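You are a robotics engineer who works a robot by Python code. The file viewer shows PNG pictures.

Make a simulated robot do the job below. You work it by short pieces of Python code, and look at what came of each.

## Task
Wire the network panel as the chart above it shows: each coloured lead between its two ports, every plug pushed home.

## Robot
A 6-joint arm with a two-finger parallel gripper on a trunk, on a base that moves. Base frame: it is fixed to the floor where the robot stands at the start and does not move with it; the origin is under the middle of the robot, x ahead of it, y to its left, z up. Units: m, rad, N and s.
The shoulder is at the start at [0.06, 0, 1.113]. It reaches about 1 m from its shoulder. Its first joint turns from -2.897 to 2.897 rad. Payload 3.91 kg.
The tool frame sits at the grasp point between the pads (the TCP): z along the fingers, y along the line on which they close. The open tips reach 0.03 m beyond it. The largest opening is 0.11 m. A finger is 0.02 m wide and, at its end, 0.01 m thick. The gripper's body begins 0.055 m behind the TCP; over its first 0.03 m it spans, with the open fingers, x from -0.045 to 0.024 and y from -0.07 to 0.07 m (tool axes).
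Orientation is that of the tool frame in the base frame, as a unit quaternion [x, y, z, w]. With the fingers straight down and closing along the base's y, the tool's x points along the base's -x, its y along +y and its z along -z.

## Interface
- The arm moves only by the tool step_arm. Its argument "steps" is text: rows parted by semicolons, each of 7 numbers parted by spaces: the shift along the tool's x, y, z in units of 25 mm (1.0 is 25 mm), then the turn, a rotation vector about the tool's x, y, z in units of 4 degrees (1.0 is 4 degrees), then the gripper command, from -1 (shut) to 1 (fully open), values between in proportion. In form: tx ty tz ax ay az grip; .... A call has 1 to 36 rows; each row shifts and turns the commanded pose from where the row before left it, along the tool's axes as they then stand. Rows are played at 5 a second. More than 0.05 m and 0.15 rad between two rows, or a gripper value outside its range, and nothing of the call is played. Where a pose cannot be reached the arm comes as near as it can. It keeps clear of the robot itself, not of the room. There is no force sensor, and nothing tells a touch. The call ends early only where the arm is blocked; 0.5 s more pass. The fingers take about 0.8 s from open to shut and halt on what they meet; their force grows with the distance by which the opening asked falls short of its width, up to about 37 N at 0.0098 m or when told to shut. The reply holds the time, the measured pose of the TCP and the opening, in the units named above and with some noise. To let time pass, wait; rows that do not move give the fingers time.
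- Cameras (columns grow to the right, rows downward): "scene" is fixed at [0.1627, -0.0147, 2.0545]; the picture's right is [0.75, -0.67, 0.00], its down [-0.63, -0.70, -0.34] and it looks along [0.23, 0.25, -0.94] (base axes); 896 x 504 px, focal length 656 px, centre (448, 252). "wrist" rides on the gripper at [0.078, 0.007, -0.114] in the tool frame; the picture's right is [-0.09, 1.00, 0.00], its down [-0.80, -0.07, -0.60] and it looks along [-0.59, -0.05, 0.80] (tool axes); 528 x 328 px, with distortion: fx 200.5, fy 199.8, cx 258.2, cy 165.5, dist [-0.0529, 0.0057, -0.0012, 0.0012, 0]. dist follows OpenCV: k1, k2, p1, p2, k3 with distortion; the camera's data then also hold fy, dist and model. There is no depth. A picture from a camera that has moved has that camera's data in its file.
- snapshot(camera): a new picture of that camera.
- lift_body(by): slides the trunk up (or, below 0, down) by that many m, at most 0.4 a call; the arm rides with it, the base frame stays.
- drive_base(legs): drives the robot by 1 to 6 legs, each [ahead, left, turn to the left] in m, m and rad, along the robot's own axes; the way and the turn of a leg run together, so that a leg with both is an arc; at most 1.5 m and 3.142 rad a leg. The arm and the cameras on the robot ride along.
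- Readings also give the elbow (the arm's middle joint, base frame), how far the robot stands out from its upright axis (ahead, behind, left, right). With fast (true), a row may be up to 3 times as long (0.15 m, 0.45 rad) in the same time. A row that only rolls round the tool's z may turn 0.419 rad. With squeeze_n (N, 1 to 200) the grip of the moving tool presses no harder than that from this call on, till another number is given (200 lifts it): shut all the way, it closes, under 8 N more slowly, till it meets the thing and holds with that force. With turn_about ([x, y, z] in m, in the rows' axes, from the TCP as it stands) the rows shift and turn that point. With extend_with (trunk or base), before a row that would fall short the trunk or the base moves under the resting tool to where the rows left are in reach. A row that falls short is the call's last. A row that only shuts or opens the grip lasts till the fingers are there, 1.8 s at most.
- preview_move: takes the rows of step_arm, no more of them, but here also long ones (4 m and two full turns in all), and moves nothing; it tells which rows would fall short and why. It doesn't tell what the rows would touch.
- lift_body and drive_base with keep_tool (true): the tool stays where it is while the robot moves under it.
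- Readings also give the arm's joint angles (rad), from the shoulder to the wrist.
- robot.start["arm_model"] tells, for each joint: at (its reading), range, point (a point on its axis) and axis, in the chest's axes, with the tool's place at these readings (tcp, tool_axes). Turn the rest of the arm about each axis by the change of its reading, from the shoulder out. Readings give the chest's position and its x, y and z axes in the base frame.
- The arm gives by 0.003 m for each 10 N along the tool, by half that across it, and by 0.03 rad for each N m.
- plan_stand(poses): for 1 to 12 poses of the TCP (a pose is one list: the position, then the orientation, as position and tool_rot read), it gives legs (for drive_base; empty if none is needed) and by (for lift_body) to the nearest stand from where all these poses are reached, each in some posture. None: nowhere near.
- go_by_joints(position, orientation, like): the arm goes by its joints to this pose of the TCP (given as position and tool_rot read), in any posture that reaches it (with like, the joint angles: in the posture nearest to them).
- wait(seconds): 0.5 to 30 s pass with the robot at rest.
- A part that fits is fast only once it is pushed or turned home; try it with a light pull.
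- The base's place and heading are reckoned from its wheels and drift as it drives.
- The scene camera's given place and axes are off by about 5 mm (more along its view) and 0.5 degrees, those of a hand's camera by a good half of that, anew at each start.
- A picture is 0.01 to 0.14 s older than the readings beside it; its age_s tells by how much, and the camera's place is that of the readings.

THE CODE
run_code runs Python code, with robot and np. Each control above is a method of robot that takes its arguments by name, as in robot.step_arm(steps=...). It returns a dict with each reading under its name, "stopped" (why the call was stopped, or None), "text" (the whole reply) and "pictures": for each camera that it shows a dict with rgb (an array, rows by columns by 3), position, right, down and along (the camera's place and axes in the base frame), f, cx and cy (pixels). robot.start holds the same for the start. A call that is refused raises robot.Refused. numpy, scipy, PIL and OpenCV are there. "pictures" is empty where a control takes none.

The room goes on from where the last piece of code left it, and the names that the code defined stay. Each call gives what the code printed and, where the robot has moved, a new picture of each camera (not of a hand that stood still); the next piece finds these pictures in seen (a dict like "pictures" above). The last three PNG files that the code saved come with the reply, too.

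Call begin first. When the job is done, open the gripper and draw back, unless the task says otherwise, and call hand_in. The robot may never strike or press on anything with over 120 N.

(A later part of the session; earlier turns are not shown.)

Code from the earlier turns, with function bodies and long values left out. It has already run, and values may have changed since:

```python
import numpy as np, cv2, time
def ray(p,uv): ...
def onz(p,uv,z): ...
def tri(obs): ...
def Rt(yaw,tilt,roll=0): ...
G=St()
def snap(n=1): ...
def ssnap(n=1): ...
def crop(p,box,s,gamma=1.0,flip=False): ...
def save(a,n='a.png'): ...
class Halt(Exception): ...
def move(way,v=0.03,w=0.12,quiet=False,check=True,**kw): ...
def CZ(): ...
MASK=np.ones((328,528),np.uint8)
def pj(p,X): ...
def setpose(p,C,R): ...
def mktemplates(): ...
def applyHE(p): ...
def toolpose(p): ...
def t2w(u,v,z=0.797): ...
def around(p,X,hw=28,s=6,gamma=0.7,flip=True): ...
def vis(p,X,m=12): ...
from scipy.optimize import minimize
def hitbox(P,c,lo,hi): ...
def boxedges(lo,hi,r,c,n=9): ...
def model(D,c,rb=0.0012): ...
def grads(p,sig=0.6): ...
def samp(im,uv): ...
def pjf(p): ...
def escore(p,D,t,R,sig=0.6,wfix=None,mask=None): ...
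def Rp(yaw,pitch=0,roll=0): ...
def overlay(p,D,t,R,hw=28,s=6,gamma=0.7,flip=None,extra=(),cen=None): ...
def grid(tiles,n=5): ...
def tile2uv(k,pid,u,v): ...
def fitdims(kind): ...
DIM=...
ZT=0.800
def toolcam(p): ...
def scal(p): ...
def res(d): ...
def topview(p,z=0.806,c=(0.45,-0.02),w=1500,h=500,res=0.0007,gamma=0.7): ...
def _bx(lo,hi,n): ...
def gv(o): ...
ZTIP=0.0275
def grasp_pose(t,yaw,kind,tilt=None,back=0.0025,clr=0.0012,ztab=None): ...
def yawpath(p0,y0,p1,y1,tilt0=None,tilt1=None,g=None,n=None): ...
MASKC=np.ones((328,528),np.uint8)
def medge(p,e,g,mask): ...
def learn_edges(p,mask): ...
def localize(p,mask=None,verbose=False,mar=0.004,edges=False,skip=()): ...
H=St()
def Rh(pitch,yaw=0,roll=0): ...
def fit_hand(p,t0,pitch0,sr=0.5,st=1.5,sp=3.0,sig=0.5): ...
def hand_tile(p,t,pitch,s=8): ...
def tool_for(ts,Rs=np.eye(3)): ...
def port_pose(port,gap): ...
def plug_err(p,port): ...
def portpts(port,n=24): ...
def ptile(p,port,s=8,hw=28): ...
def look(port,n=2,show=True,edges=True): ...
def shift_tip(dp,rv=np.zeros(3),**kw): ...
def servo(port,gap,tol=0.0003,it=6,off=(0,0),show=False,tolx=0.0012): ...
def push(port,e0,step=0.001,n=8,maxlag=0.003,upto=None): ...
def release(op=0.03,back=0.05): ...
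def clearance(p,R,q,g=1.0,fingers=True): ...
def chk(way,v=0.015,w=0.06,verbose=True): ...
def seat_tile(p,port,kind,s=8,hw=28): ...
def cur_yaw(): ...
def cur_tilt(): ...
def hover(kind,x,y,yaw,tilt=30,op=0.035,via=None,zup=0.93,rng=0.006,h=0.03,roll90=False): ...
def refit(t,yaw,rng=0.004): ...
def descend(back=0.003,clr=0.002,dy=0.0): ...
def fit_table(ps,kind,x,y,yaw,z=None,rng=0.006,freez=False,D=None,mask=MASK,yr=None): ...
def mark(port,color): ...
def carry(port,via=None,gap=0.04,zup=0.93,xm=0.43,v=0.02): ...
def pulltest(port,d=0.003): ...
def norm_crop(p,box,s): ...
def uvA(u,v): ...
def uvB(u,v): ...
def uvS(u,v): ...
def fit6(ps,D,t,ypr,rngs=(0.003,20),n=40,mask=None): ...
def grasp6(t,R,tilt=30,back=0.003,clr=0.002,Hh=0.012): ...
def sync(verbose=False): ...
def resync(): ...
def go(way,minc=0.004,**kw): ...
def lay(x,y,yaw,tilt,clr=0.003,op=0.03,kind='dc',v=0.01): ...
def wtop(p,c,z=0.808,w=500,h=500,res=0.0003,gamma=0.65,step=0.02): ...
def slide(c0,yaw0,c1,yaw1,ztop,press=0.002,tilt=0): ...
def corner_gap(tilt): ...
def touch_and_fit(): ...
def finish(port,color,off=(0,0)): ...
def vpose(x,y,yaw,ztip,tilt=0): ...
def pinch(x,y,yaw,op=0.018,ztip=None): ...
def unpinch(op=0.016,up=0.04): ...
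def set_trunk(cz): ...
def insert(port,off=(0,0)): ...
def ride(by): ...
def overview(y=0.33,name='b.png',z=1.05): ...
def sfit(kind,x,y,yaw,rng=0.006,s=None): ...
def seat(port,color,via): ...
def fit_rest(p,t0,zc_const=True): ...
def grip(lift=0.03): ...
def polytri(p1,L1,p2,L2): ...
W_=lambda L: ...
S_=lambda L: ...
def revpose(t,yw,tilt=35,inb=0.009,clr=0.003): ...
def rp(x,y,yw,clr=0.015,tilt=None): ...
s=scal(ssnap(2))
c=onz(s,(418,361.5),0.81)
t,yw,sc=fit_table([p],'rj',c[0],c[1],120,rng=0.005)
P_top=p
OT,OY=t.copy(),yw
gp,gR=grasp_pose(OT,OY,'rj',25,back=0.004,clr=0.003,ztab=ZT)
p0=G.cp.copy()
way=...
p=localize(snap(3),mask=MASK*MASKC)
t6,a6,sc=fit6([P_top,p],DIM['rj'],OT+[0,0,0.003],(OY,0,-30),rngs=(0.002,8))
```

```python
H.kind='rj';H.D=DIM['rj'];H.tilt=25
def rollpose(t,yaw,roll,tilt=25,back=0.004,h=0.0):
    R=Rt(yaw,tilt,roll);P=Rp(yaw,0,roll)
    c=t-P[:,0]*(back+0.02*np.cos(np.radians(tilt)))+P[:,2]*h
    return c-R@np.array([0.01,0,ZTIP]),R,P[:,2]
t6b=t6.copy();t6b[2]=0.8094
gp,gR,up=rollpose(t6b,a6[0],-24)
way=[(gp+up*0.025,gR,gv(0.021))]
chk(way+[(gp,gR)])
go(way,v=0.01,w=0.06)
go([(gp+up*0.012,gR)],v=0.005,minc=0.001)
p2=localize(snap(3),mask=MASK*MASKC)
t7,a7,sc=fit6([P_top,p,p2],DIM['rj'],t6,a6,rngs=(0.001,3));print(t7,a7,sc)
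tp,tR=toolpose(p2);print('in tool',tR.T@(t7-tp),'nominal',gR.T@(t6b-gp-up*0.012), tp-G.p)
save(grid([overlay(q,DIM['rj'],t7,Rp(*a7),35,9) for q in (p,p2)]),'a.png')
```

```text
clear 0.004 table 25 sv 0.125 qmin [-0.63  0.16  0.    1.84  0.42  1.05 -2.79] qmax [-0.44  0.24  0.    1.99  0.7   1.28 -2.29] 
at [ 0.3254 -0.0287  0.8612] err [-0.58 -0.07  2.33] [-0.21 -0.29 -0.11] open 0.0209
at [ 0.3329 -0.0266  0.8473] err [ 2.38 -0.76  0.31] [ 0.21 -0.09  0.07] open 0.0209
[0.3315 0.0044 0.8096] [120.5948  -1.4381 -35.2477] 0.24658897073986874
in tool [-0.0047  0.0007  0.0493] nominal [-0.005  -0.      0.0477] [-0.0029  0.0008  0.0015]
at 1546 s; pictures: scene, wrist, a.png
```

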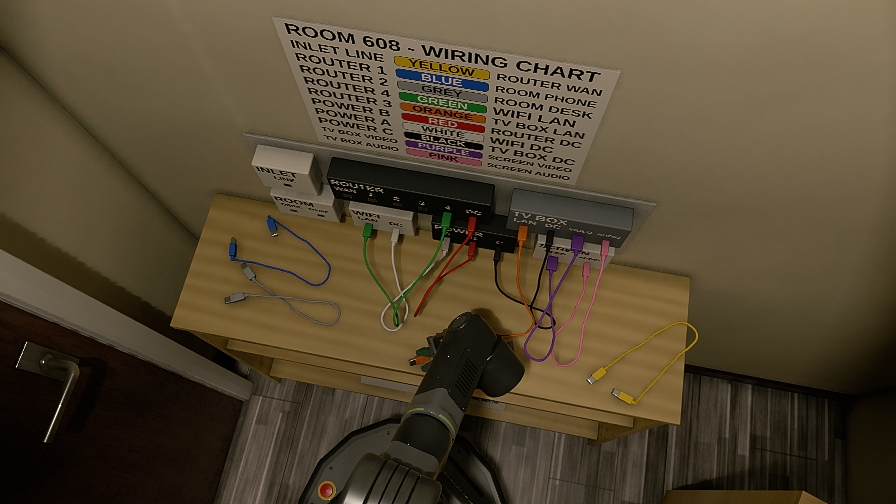

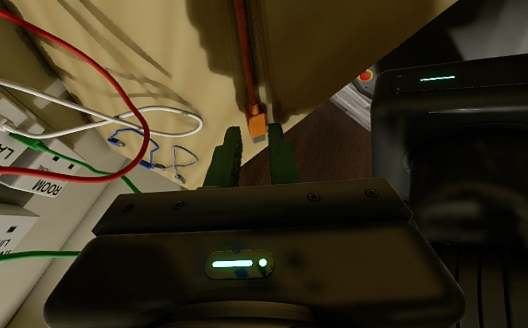

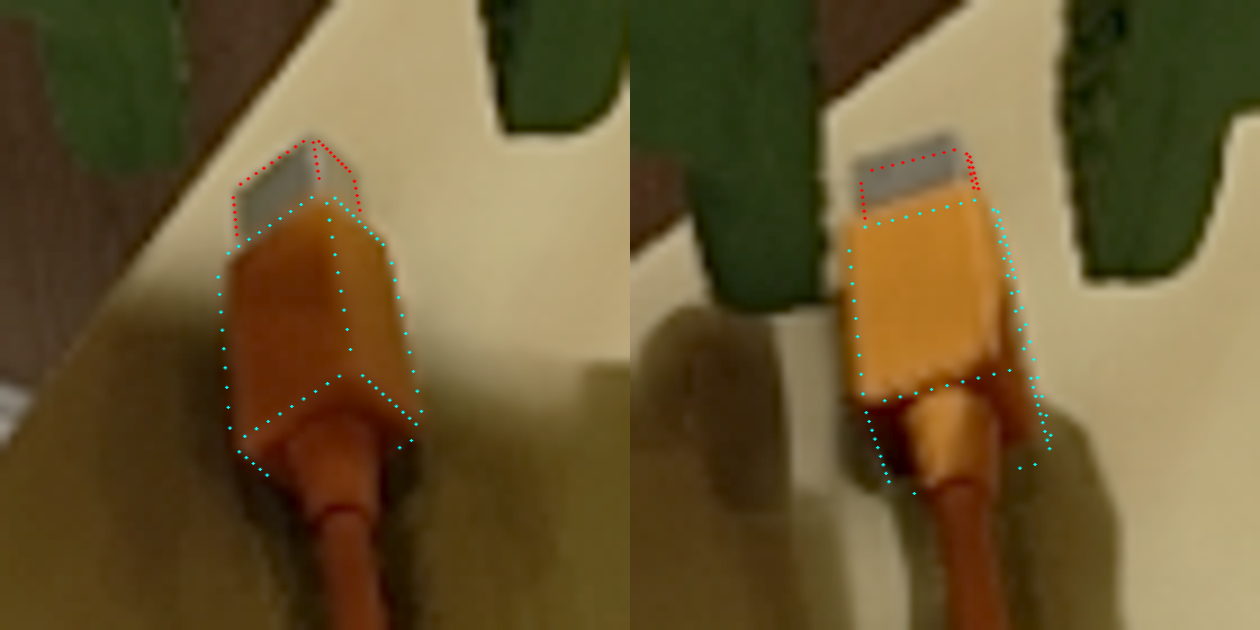

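```python
def fit_shift(p,D,t,R,sr=0.7):
    o=p['position'] if False else ray(p,(258,165))[0]
    r_=(t-o)/np.linalg.norm(t-o);e1=np.cross(r_,[0,0,1.]);e1/=np.linalg.norm(e1);e2=np.cross(r_,e1);B=np.array([r_,e1,e2]).T
    def f(v,sg): return -escore(p,D,t+B@v*1e-3,R,sg)+0.002*(v[0]/sr)**2
    V=[np.array([0,a,b]) for a in np.arange(-3,3.1,0.5) for b in np.arange(-3,3.1,0.5)]
    v=min(V,key=lambda v:f(v,0.8))
    s=minimize(f,v,args=(0.5,),method='Nelder-Mead',options=dict(initial_simplex=np.r_[[v],v+0.4*np.eye(3)],xatol=0.02,fatol=1e-5))
    return t+B@s.x*1e-3,-s.fun
a7=np.array([120.8,0,-36.0])
t8,sc=fit_shift(p2,H.D,t7,Rp(*a7));it=tR.T@(t8-tp);print(sc,it)
want=gR.T@(t6b-gp)
dd=gR@(it-want);print(dd)
lat=dd-up*(dd@up)
move([(G.cp+lat,gR)],v=0.003)
move([(G.cp+up*(dd@up)*0.6,gR)],v=0.003)
p3=applyHE(snap(3));tp,tR=toolpose(p3)
t9,sc=fit_shift(p3,H.D,tp+tR@(want-gR.T@(up*(dd@up)*0.4)*-1),Rp(*a7));it=tR.T@(t9-tp);print(sc,it,want)
save(grid([overlay(p2,DIM['rj'],t8,Rp(*a7),35,9),overlay(p3,DIM['rj'],t9,Rp(*a7),35,9)]),'a.png')
```

```text
0.30323601810751877 [-0.0062  0.0012  0.0488]
[ 0.0026  0.0034 -0.0119]
at [ 0.3285 -0.0261  0.8475] err [-0.42 -1.    0.94] [ 0.13 -0.26 -0.22] open 0.0209
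at [ 0.331  -0.025   0.8406] err [-0.55 -1.41  0.86] [ 0.13 -0.13 -0.06] open 0.0209
0.3150077695684003 [-0.0082 -0.0015  0.0413] [-0.0101 -0.      0.0369]
at 1548 s; pictures: scene, wrist, a.png
```

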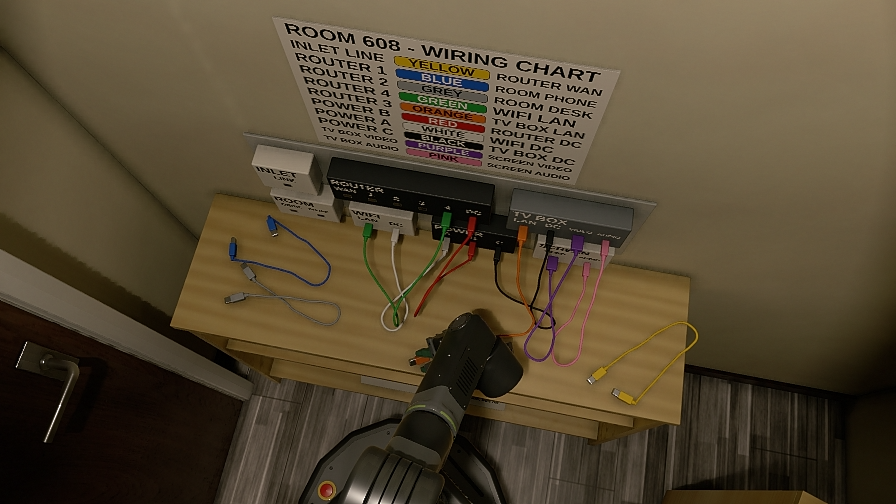

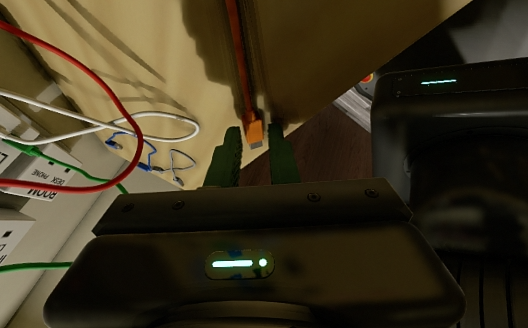

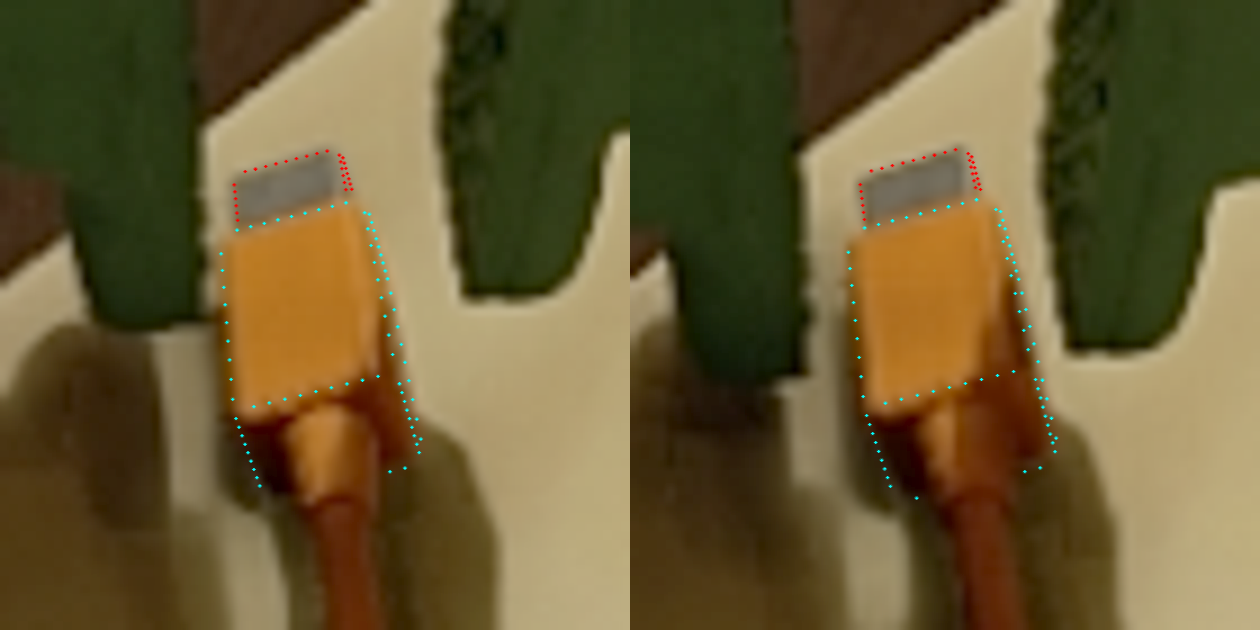

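```python
dd=gR@(it-want);lat=dd-up*(dd@up);print(dd,lat)
move([(G.cp+lat*0.9,gR)],v=0.002)
move([(G.cp+up*((dd@up)-0.0008),gR)],v=0.002,check=False)
p4=applyHE(snap(3));tp,tR=toolpose(p4)
t10,sc=fit_shift(p4,H.D,tp+tR@want,Rp(*a7));it=tR.T@(t10-tp);print(sc,it,want)
move([(G.cp,G.cR,-1.0)]+[(G.cp,G.cR)]*5,check=False)
p5=applyHE(snap(3));print(G.open)
r=fit_hand(p5,it*[1,0,1],0,sr=0.7);print(r)
save(grid([overlay(p4,DIM['rj'],t10,Rp(*a7),35,9),hand_tile(p5,r[0],r[1],11)]),'a.png')
```

```text
[ 0.0028  0.0019 -0.0038] [0.0011 0.0009 0.0006]
at [ 0.3331 -0.0257  0.8411] err [ 0.59 -2.87  0.82] [ 0.13 -0.13 -0.06] open 0.0209
at [ 0.3343 -0.0226  0.8375] err [-0.12 -1.01  2.4 ] [ 0.13 -0.13 -0.06] open 0.0206
0.310946999252413 [-0.0099  0.0006  0.0371] [-0.0101 -0.      0.0369]
at [ 0.3346 -0.0226  0.8371] err [ 0.16 -0.97  2.  ] [ 0.21 -0.06 -0.03] open 0.0133
0.0133
(array([-0.0096, -0.0002,  0.0376]), np.float64(-0.37180953794669386), np.float64(0.29660581052985907), array([ 0.2173, -0.234 ,  0.398 , -0.1859]))
at 1552 s; pictures: scene, wrist, a.png
```

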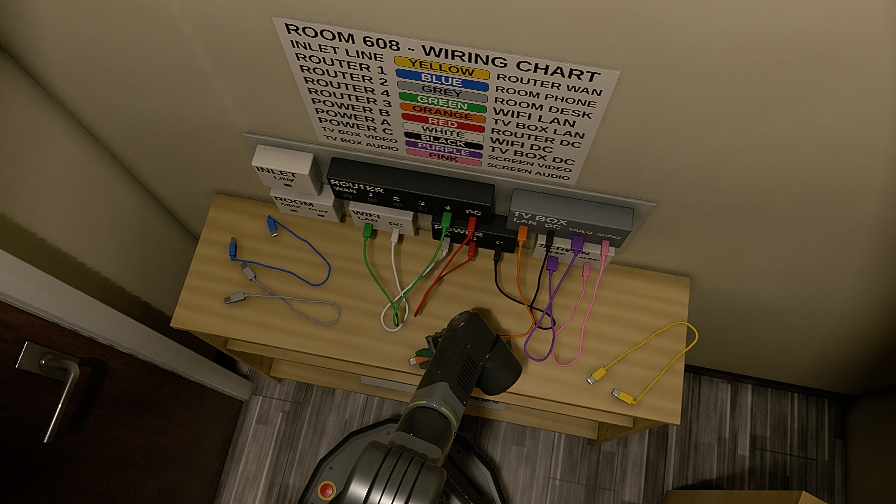

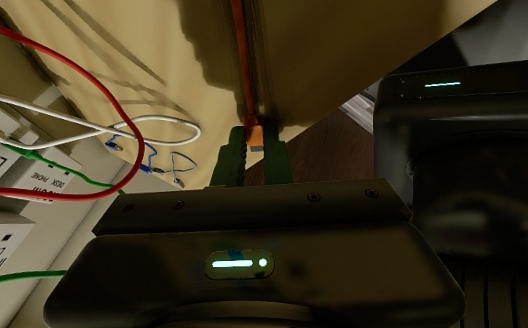

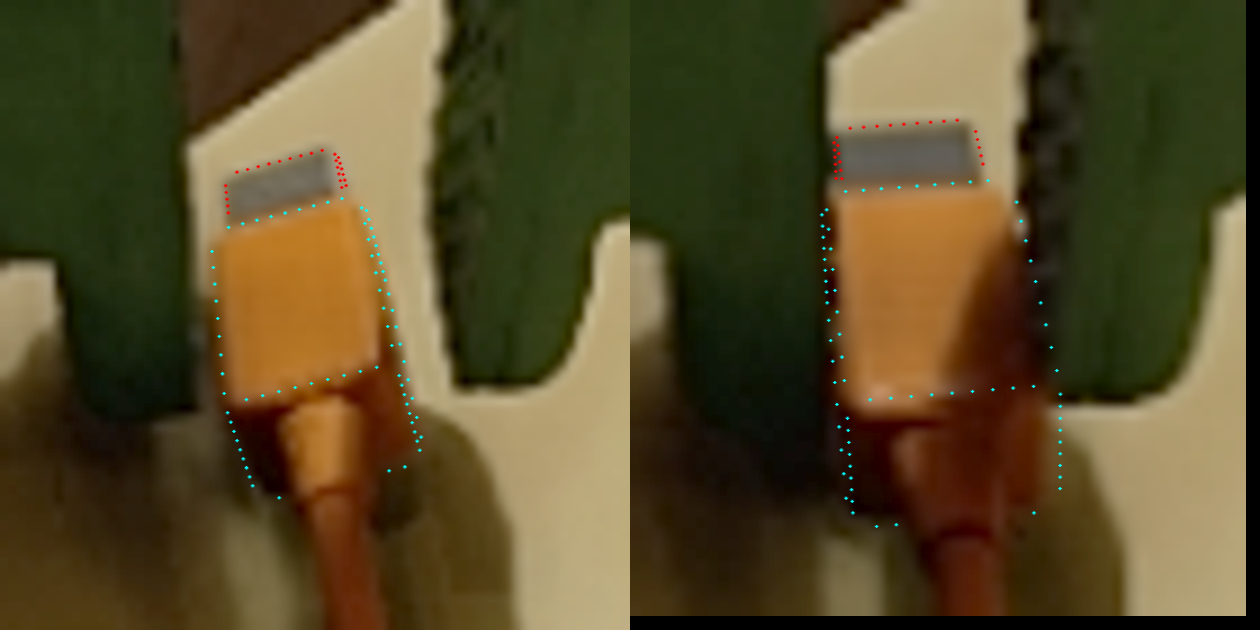

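```python
Ht=r[0].copy()
def hold_pose(t,yaw,roll,Ht): 
    R=Rt(yaw,25,roll);return np.array(t)-R@Ht,R
tpl=G.p+G.R@Ht;print(tpl)
go([hold_pose(tpl+[0,0,0.008],a7[0],-24,Ht),hold_pose([tpl[0]+0.004,tpl[1],0.816],a7[0],0,Ht)],v=0.005,w=0.05,minc=0.001)
p6=applyHE(snap(3));r=fit_hand(p6,Ht,0,sr=0.7);print(r,G.open);Ht=r[0].copy()
move([hold_pose([tpl[0]+0.004,tpl[1],0.8062],a7[0],0,Ht)],v=0.003,check=False)
print('plug z',(G.p+G.R@Ht)[2],'corner',(G.p+G.R@[0.01,0,ZTIP])[2])
move([(G.cp,G.cR,gv(0.0168))]+[(G.cp,G.cR)]*4,check=False)
zc=(G.cp+G.cR@[0.01,0,ZTIP])[2]
move([(G.cp+[0,0,ZT+0.0006-zc],G.cR)],v=0.002,check=False)
p7=applyHE(snap(2))
move([(G.cp+[0,0,0.0008],G.cR,-1.0)]+[(G.cp+[0,0,0.0008],G.cR)]*4,check=False)
p8=applyHE(snap(3));zc=(G.p+G.R@[0.01,0,ZTIP])[2];print(zc,G.open)
t0=Ht+G.R.T@np.array([0,0,1.])*0.004
r2=fit_hand(p8,t0,0,sr=1.0);print(r2)
save(grid([hand_tile(p6,Ht,r[1],9),crop(p7,(228,105,284,161),9,0.7,True),hand_tile(p8,r2[0],r2[1],9)]),'a.png')
```

```text
[0.3327 0.005  0.8099]
at [ 0.3496 -0.0155  0.8472] err [0.51 0.72 1.22] [ 0.04  0.09 -0.03] open 0.0133
(array([-0.0096, -0.0002,  0.0377]), np.float64(-0.7722794402638478), np.float64(0.2616401480178401), array([ 0.0121,  0.0756, -0.0167, -0.3861])) 0.0133
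at [ 0.35   -0.017   0.8377] err [ 0.88 -0.76  1.34] [-0.03  0.17 -0.01] open 0.0133
plug z 0.8075664160444831 corner 0.8085532890392043
at [ 0.35   -0.0166  0.838 ] err [ 0.9  -0.4   1.64] [-0.03  0.17 -0.01] open 0.0168
at [ 0.3483 -0.016   0.8312] err [-0.85  0.27  1.45] [-0.03  0.17 -0.01] open 0.0168
at [ 0.3494 -0.0168  0.83  ] err [ 0.28 -0.57 -0.55] [-0.03  0.17 -0.01] open 0.0138
0.8008532890392043 0.0138
(array([-0.0127, -0.0001,  0.0332]), np.float64(-3.913461556387561e-05), np.float64(0.2581629646986027), array([-0.0042,  0.0313, -1.7063, -0.    ]))
at 1562 s; pictures: scene, wrist, a.png
```

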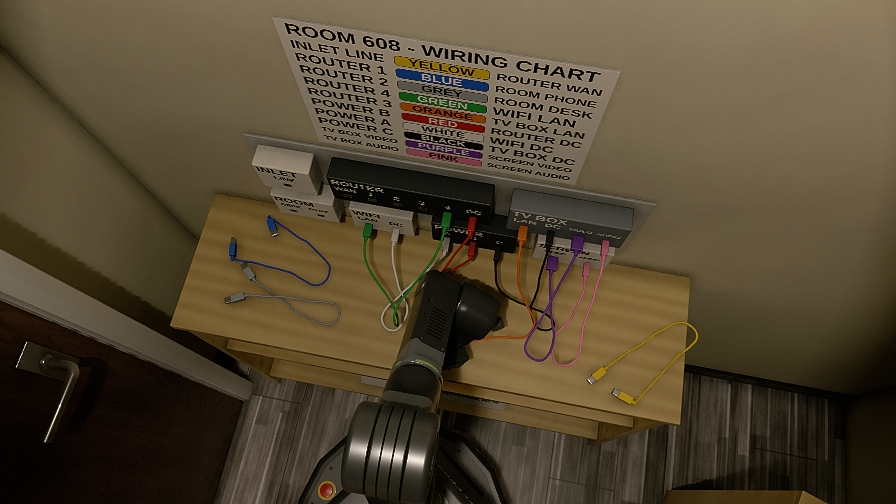

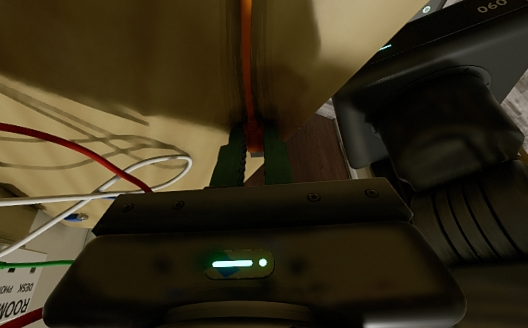

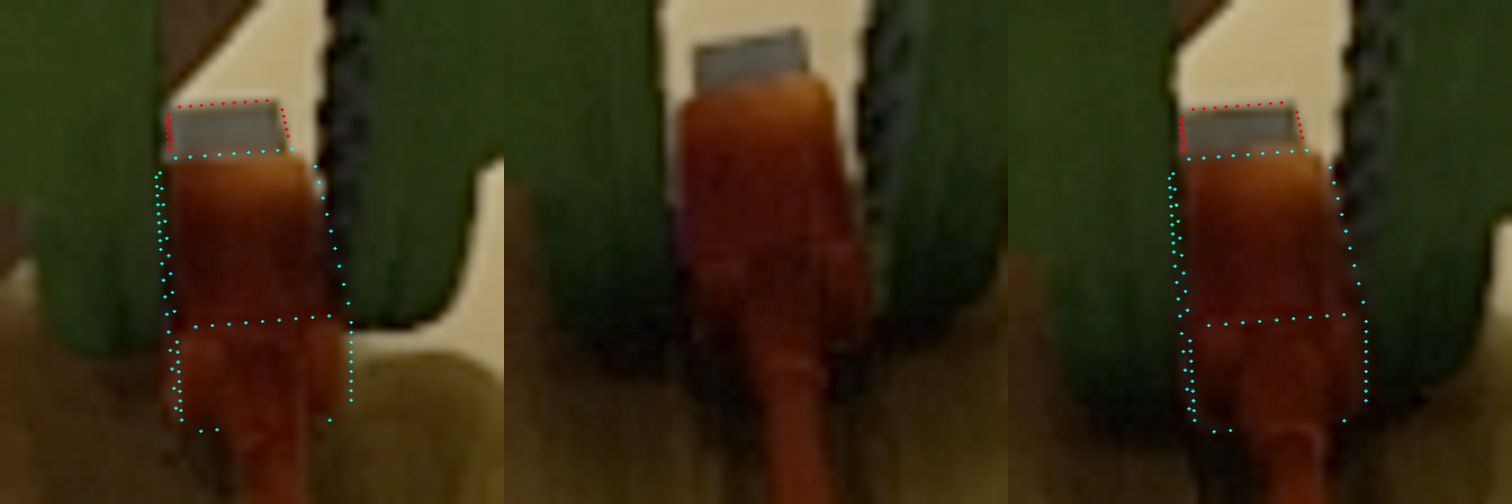

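```python
H.t=np.array([-0.0129,-0.0001,0.0334]);H.pitch=0;H.tilt=25
p0=G.cp.copy();y0=a7[0]
p1=np.array([0.335,-0.02,0.90]);p2=np.array([0.35,-0.02,1.0]);p3=np.array([0.42,0.0,1.07])
via=[(p0+[0,0,0.02],G.cR),(p1,Rt(y0-10,15)),(p2,Rt(y0-25,12))]+yawpath(p2,y0-25,p3,0,12,20,n=16)+[(np.array([0.45,0.025,1.06]),Rt(0,25))]
chk(via+[port_pose('R3',0.04),port_pose('R3',-0.011)])
go(via[:3],v=0.012)
s=scal(ssnap(1));save(crop(s,(380,200,620,400),4,0.8),'a.png')
```

```text
clear 0.005 boxes 9 sv 0.120 qmin [-1.03 -0.05  0.    1.44 -0.18  1.07 -2.28] qmax [-0.66  0.32  0.    1.86  0.4   1.48  0.44] 
at [ 0.349  -0.0199  1.0011] err [-1.05  0.07  1.1 ] [ 0.13  0.11 -0.17] open 0.0138
at 1566 s; pictures: scene, wrist, a.png
```

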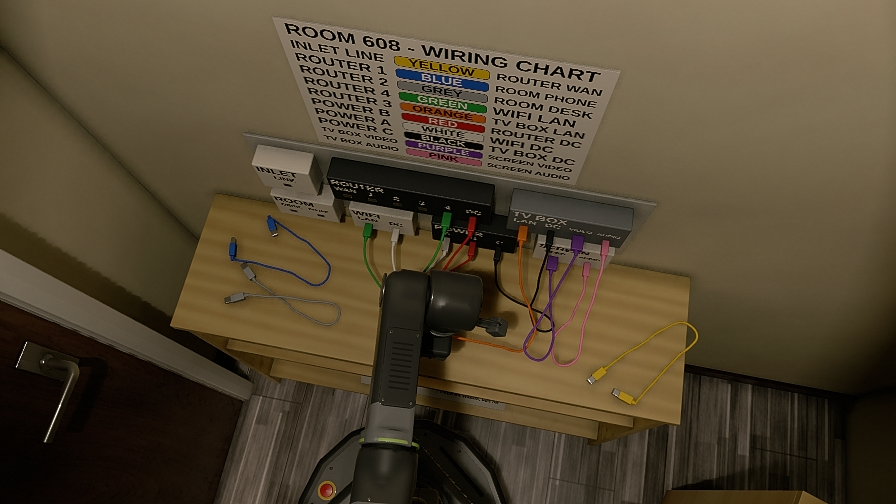

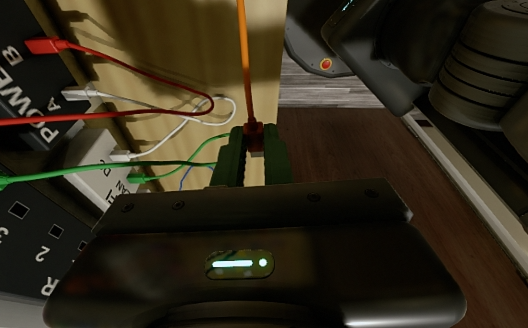

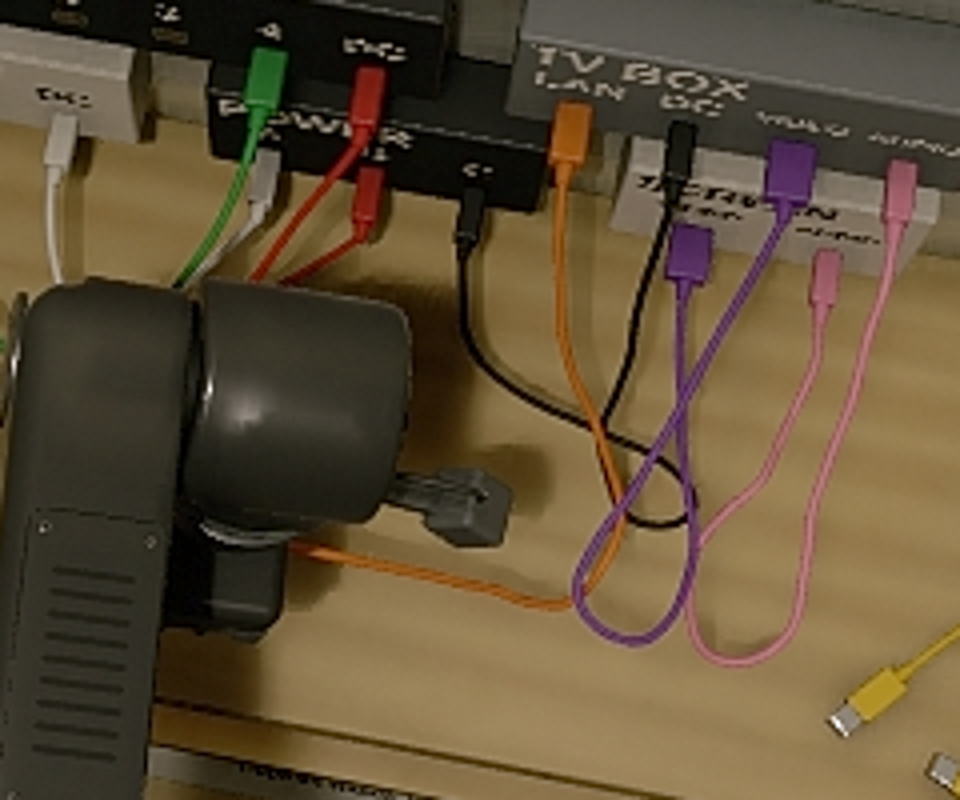

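```python
go(via[3:],v=0.015,w=0.08)
set_trunk(0.80)
tl=[carry('R3',via=[],v=0.012)]
save(grid(tl),'a.png')
```

```text
at [0.4513 0.0247 1.0599] err [ 1.26 -0.29 -0.1 ] [ 0.18  0.14 -0.13] open 0.0138
trunk 0.8007 [-1.026  0.009  0.     1.403 -0.161  1.328  0.396]
loc 22 0 rms 0.68 [0.59 0.03 1.08] [0.05 0.08 0.04]
['LINE', 'lLINE', 'WAN', 'R1', 'lTDC', 'DESK', 'lDESK', 'PHONE', 'lPHONE', 'lWLAN', 'lWDC', 'lPA', 'lPC', 'lSVID', 't1', 't6', 't7', 't8', 't9', 't10', 't13', 't14'] 26
in hand 0.0138 [-0.0131 -0.0003  0.0334] pitch -0.2 score 0.225 change [ 0.06 -0.15 -0.21 -0.08]
at 1578 s; pictures: scene, wrist, a.png
```

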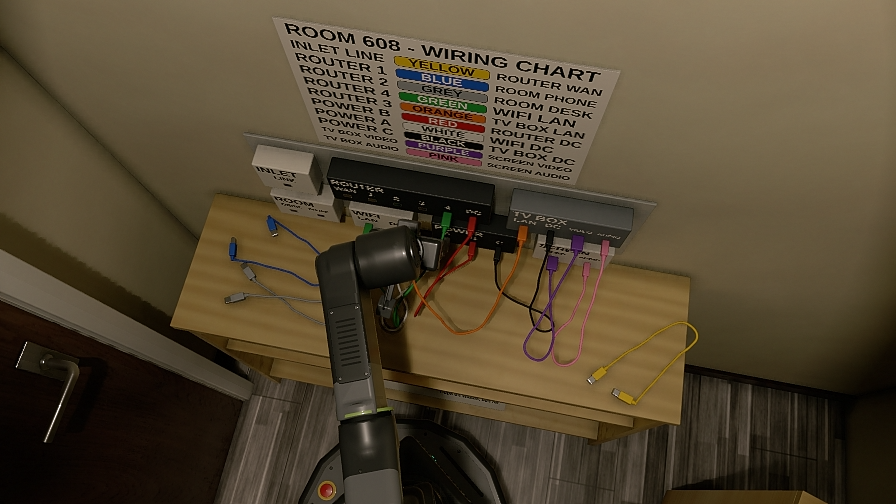

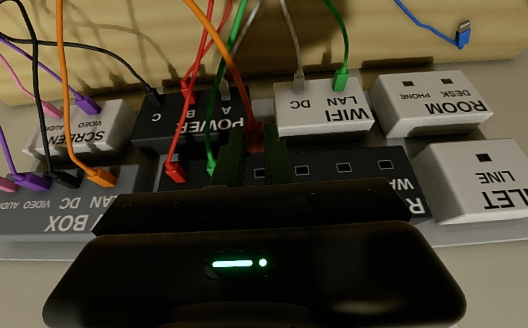

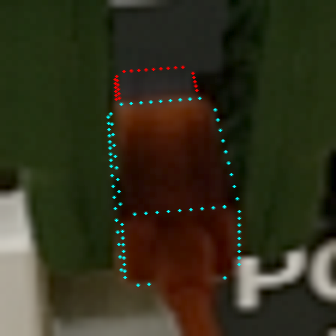

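```python
pB,e,a=servo('R3',0.012,tol=0.0005);tl=[ptile(pB,'R3',6)]
tl+=finish('R3','orange')
save(grid(tl),'a.png')
```

```text
servo 2 tip err [-13.07  -0.02   0.17] ang [-0.2 -0.4 -0.1] sd [0.04 0.05 0.03] n 23 20 rms 0.9
servo 7 tip err [-2.14 -0.19  0.71] ang [-0.2 -0.3 -0.1] sd [0.04 0.05 0.03] n 24 18 rms 0.9
depth/lag -1.3/0.4(-0.7,0.2) 0.0/0.2(-0.6,0.2) 1.0/0.5(-0.3,-0.0) 2.3/0.4(-0.3,-0.1) 3.1/0.7(-0.0,-0.1) 5.3/0.2(-0.3,-0.1) 6.0/1.1(-0.3,-0.1) 6.7/2.0(-0.3,-0.1) 7.4/2.8(-0.4,-0.2) 7.6/4.2(-0.4,-0.1) 8.5/4.9(-0.3,-0.2) 11.2/3.8(-0.2,-0.2) 12.3/4.3(-0.2,-0.3) 12.4/5.9(-0.2,-0.3) 12.4/7.5(-0.2,-0.3)
in hand [-0.0131 -0.0006  0.0336] pitch 0.4 change [ 0.28 -0.44 -0.01  0.19] ang [-0.1  0.6  0.1] n 24 16
home
pull test: 12.4 -> 12.3 -> 12.4
released; plugged: 14
at 1612 s; pictures: scene, wrist, a.png
```

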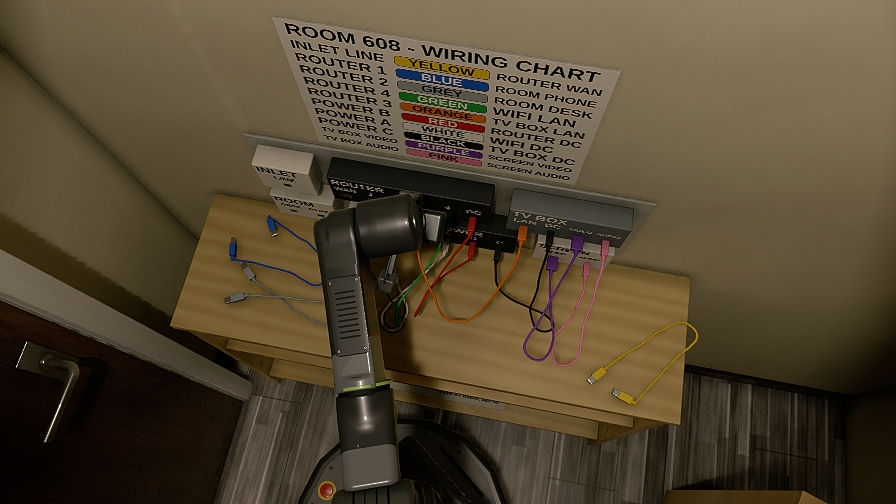

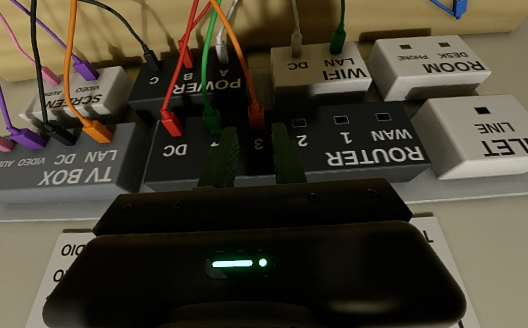

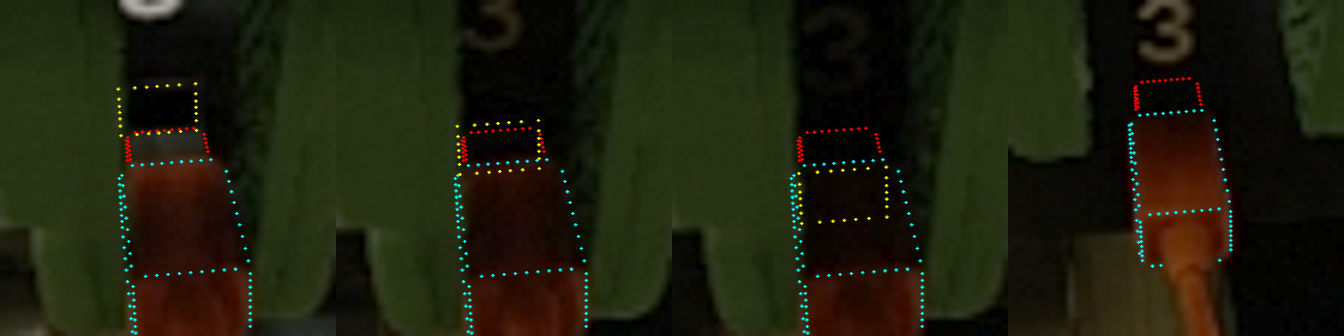

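```python
go([(np.array([0.46,0.10,1.09]),Rt(0,20)),(np.array([0.46,0.30,1.03]),Rt(0,10)),(np.array([0.485,0.35,0.93]),Rt(0,8))],quiet=True)
pa=localize(snap(3),mask=MASK*MASKC)
go([(np.array([0.47,0.42,0.92]),Rt(0,8))],quiet=True)
pb=localize(snap(3),mask=MASK*MASKC)
save(grid([wtop(pa,(0.46,0.33),z=0.808,w=900,h=700,res=0.00035),wtop(pb,(0.46,0.36),z=0.808,w=900,h=700,res=0.00035)]),'a.png')
```

```text
at 1617 s; pictures: scene, wrist, a.png
```

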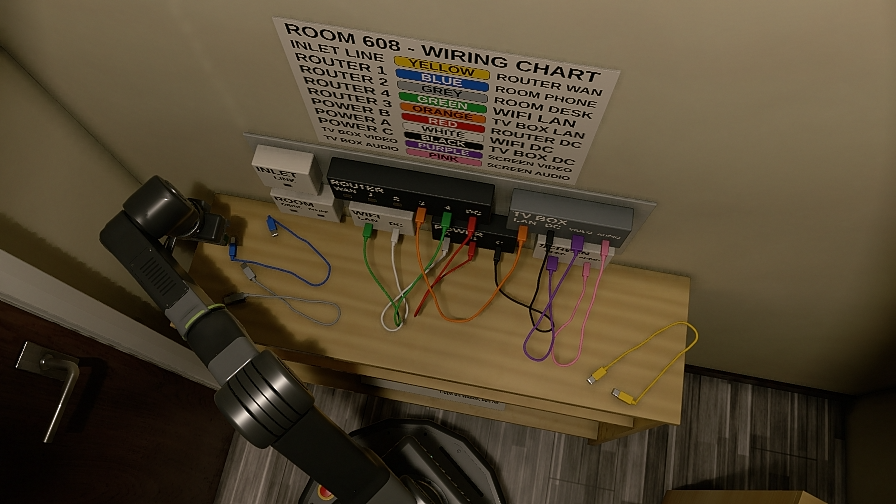

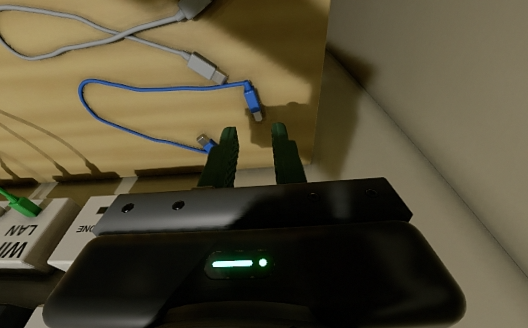

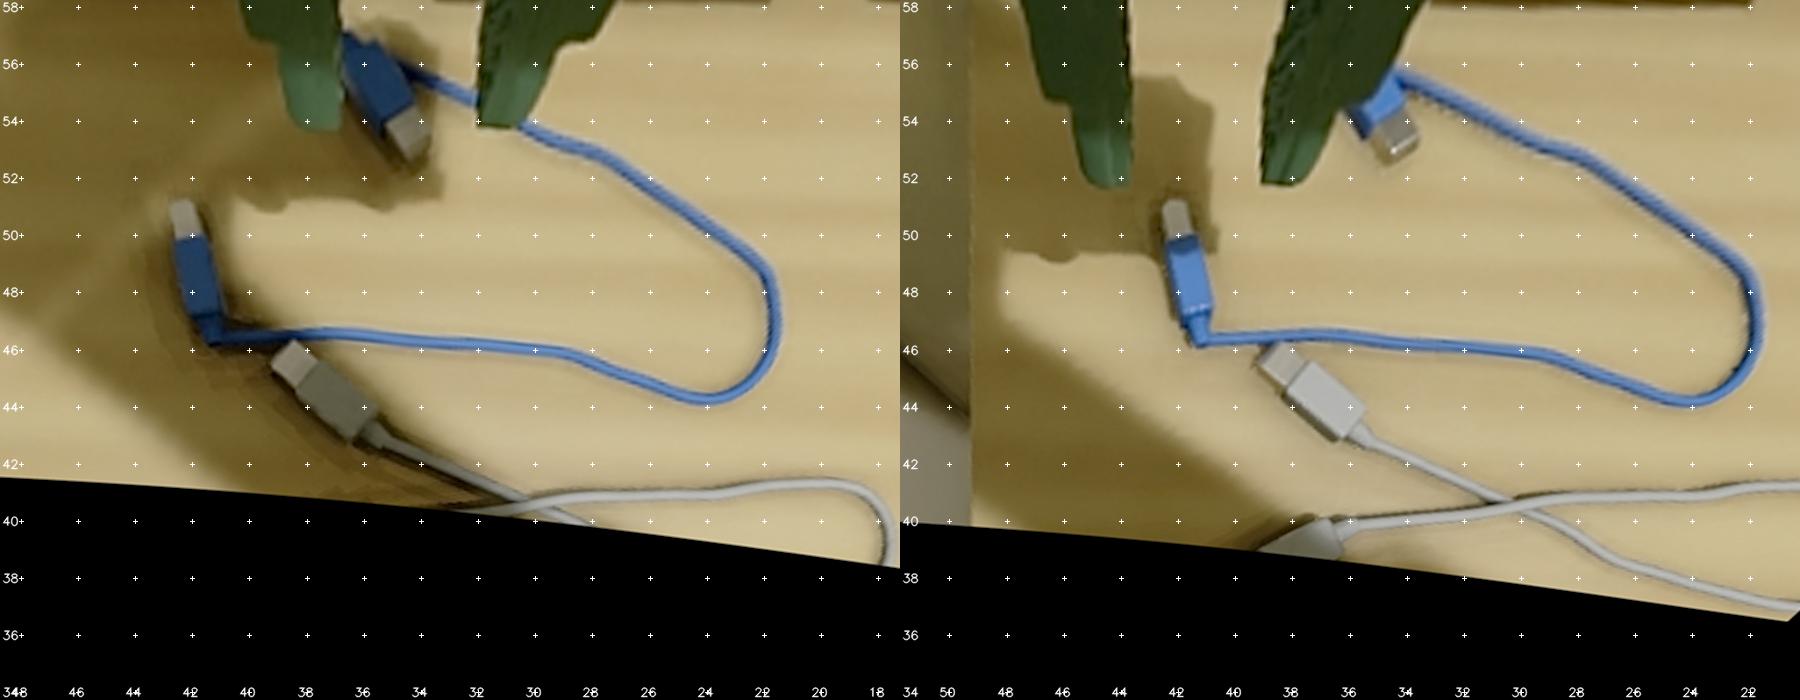

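```python
print(G.cp,CZ())
c=np.array([0.472,0.2165])
way=[(np.array([0.46,0.30,0.94]),Rt(0,5),gv(0.018)),vpose(c[0],c[1]+0.01,0,ZT+0.06),vpose(c[0],c[1],0,ZT+0.03)]
chk(way+[vpose(c[0],c[1],0,ZT)])
go(way,quiet=True)
p=localize(snap(2),mask=MASK*MASKC)
save(wtop(p,(0.47,0.23),z=0.802,w=700,h=600,res=0.0002,step=0.01),'a.png');print(toolpose(p)[0]-G.p,G.p-G.cp)
```

```text
[0.4693 0.4202 0.9196] 0.8022
clear 0.007 table 9 sv 0.124 qmin [-1.6   0.47  0.    0.9  -0.11  1.23  0.67] qmax [-1.31  0.67  0.    1.4  -0.    1.49  0.96] 
[ 0.0008 -0.0002  0.0011] [-0.0009  0.     -0.0019]
at 1620 s; pictures: scene, wrist, a.png
```

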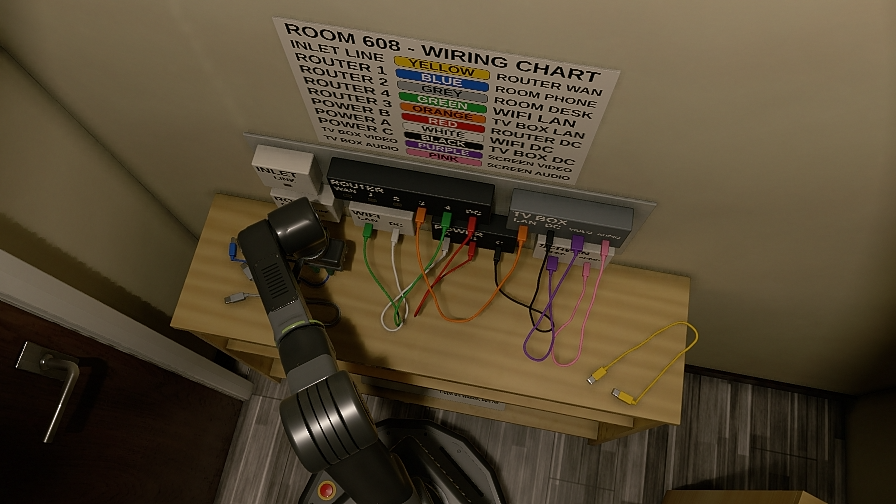

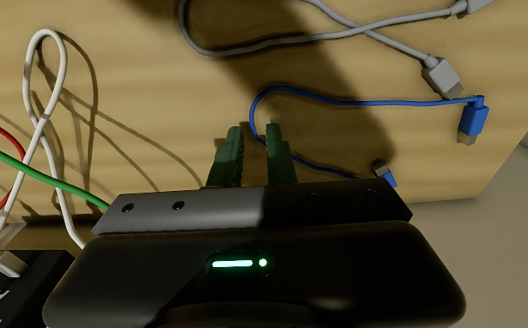

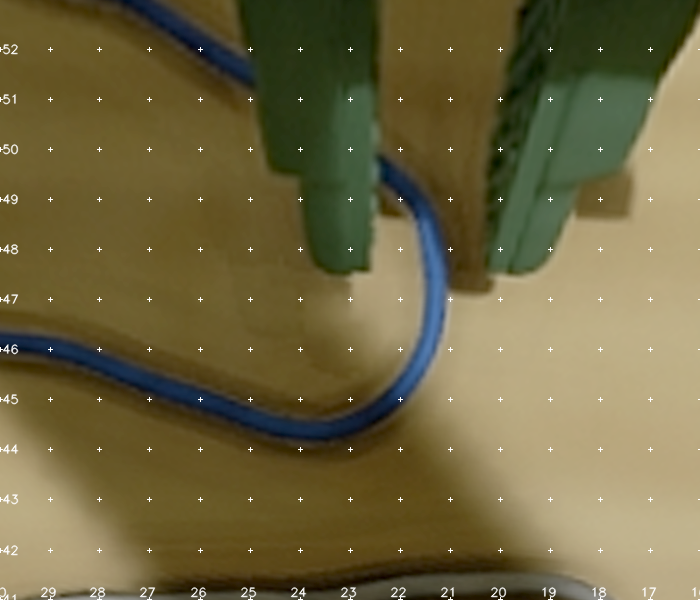

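```python
tl=pinch(0.472,0.2148,0,op=0.018)
print(G.open)
assert 0.0005<G.open<0.006
go([vpose(0.468,0.222,0,ZT+0.06),vpose(0.455,0.245,0,ZT+0.13)],v=0.006,quiet=True)
s=scal(ssnap(1));w=applyHE(snap(1))
save(grid(tl+[crop(s,(190,190,390,340),4,0.7)]),'a.png')
```

```text
at [0.4717 0.2153 0.8303] err [-0.27  0.5   0.3 ] [-0.04 -0.11 -0.05] open 0.0178
at [0.4721 0.2141 0.8307] err [ 0.11 -0.66  0.7 ] [-0.04 -0.11 -0.05] open 0.0029
at [0.4733 0.2145 0.8365] err [ 1.35 -0.33  0.5 ] [-0.04 -0.11 -0.05] open 0.0029
0.0029
at 1631 s; pictures: scene, wrist
```

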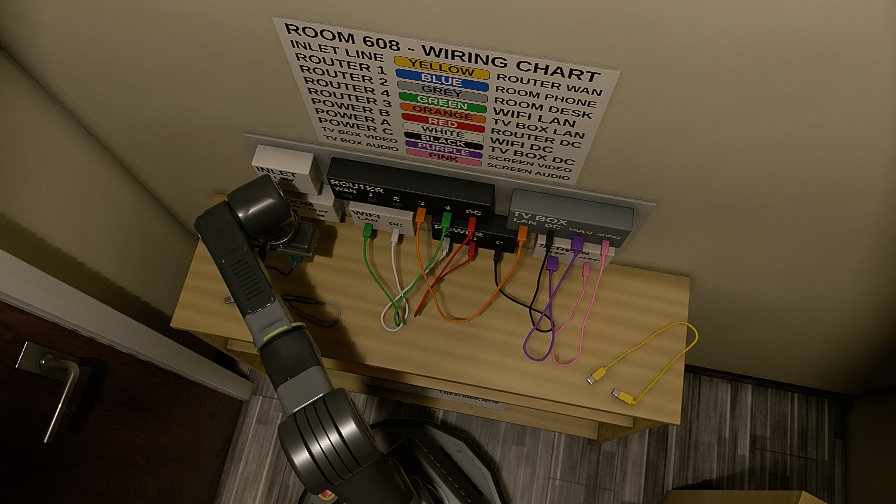

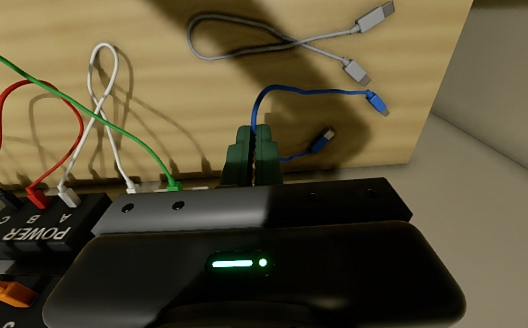

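```python
way=[vpose(0.435,0.27,0,ZT+0.19),vpose(0.42,0.285,-10,ZT+0.235)]
chk(way)
go(way,v=0.005,w=0.03,quiet=True)
w1=localize(snap(1),mask=MASK*MASKC)
way=yawpath(G.cp.copy(),-10,vpose(0.41,0.30,-50,ZT+0.24)[0],-50,0,0,n=8)
go(way,v=0.005,w=0.04,quiet=True)
robot.wait(seconds=2)
s=scal(ssnap(1));w=localize(snap(1),mask=MASK*MASKC)
save(grid([crop(w1,(180,20,440,200),3,0.7),crop(w,(180,20,440,200),3,0.7)]),'b.png')
```

```text
clear 0.061 boxes -4 sv 0.132 qmin [-1.49  0.41  0.    0.87 -0.    1.6   0.75] qmax [-1.39  0.42  0.    1.12 -0.    1.86  1.02]
at 1644 s; pictures: scene, wrist, b.png
```

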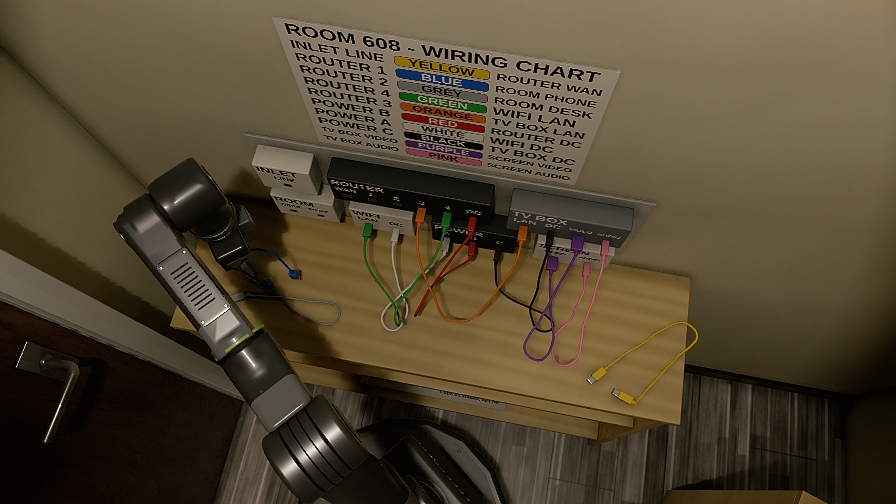

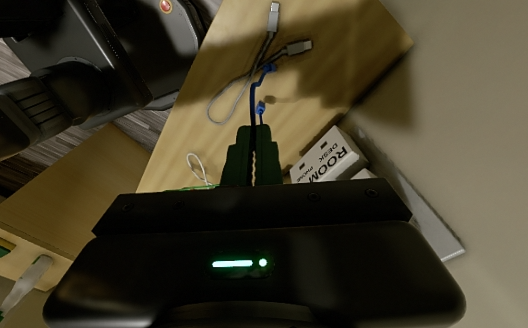

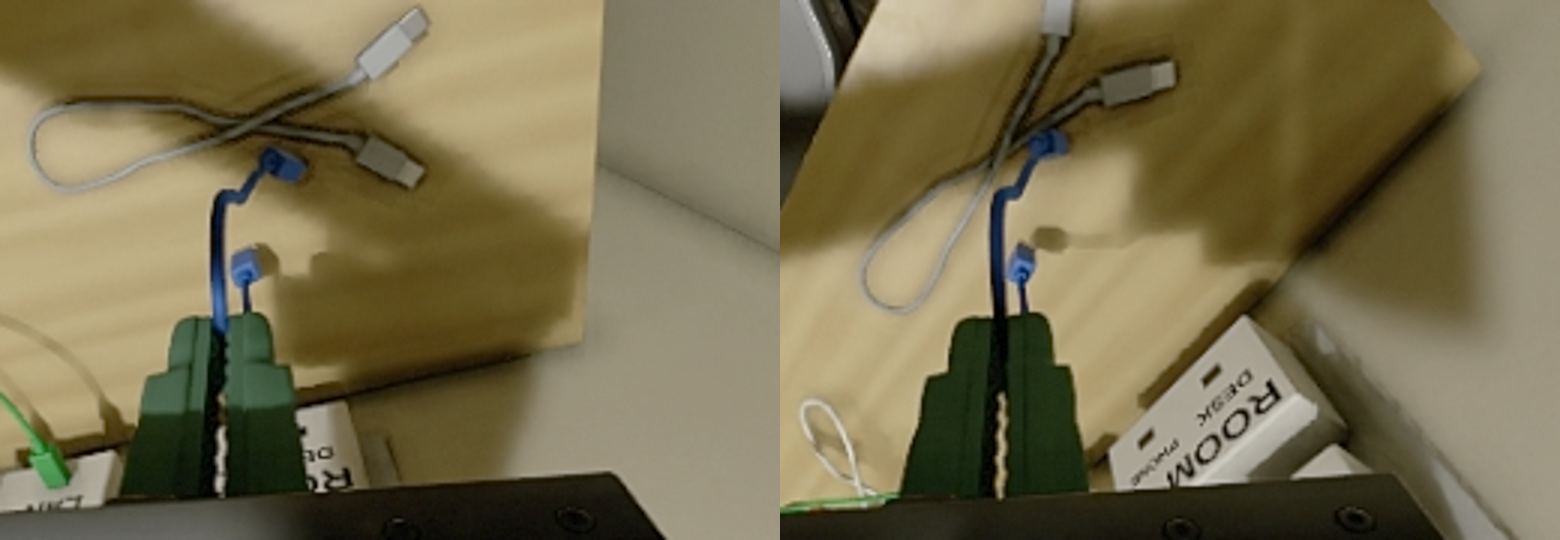

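```python
s=scal(ssnap(4));w=localize(snap(5),mask=MASK*MASKC)
save(grid([wtop(w,(0.44,0.31),z=0.86,w=700,h=700,res=0.0002,step=0.02,gamma=0.55),crop(s,(240,235,320,305),10,0.55)]),'a.png')
print(tri([(s,(294,273)),(w,(260.5,109))]))
```

```text
(array([0.4446, 0.2659, 0.8543]), [0.001829382415497605, 0.001829382415497739])
at 1645 s; pictures: scene, wrist, a.png
```

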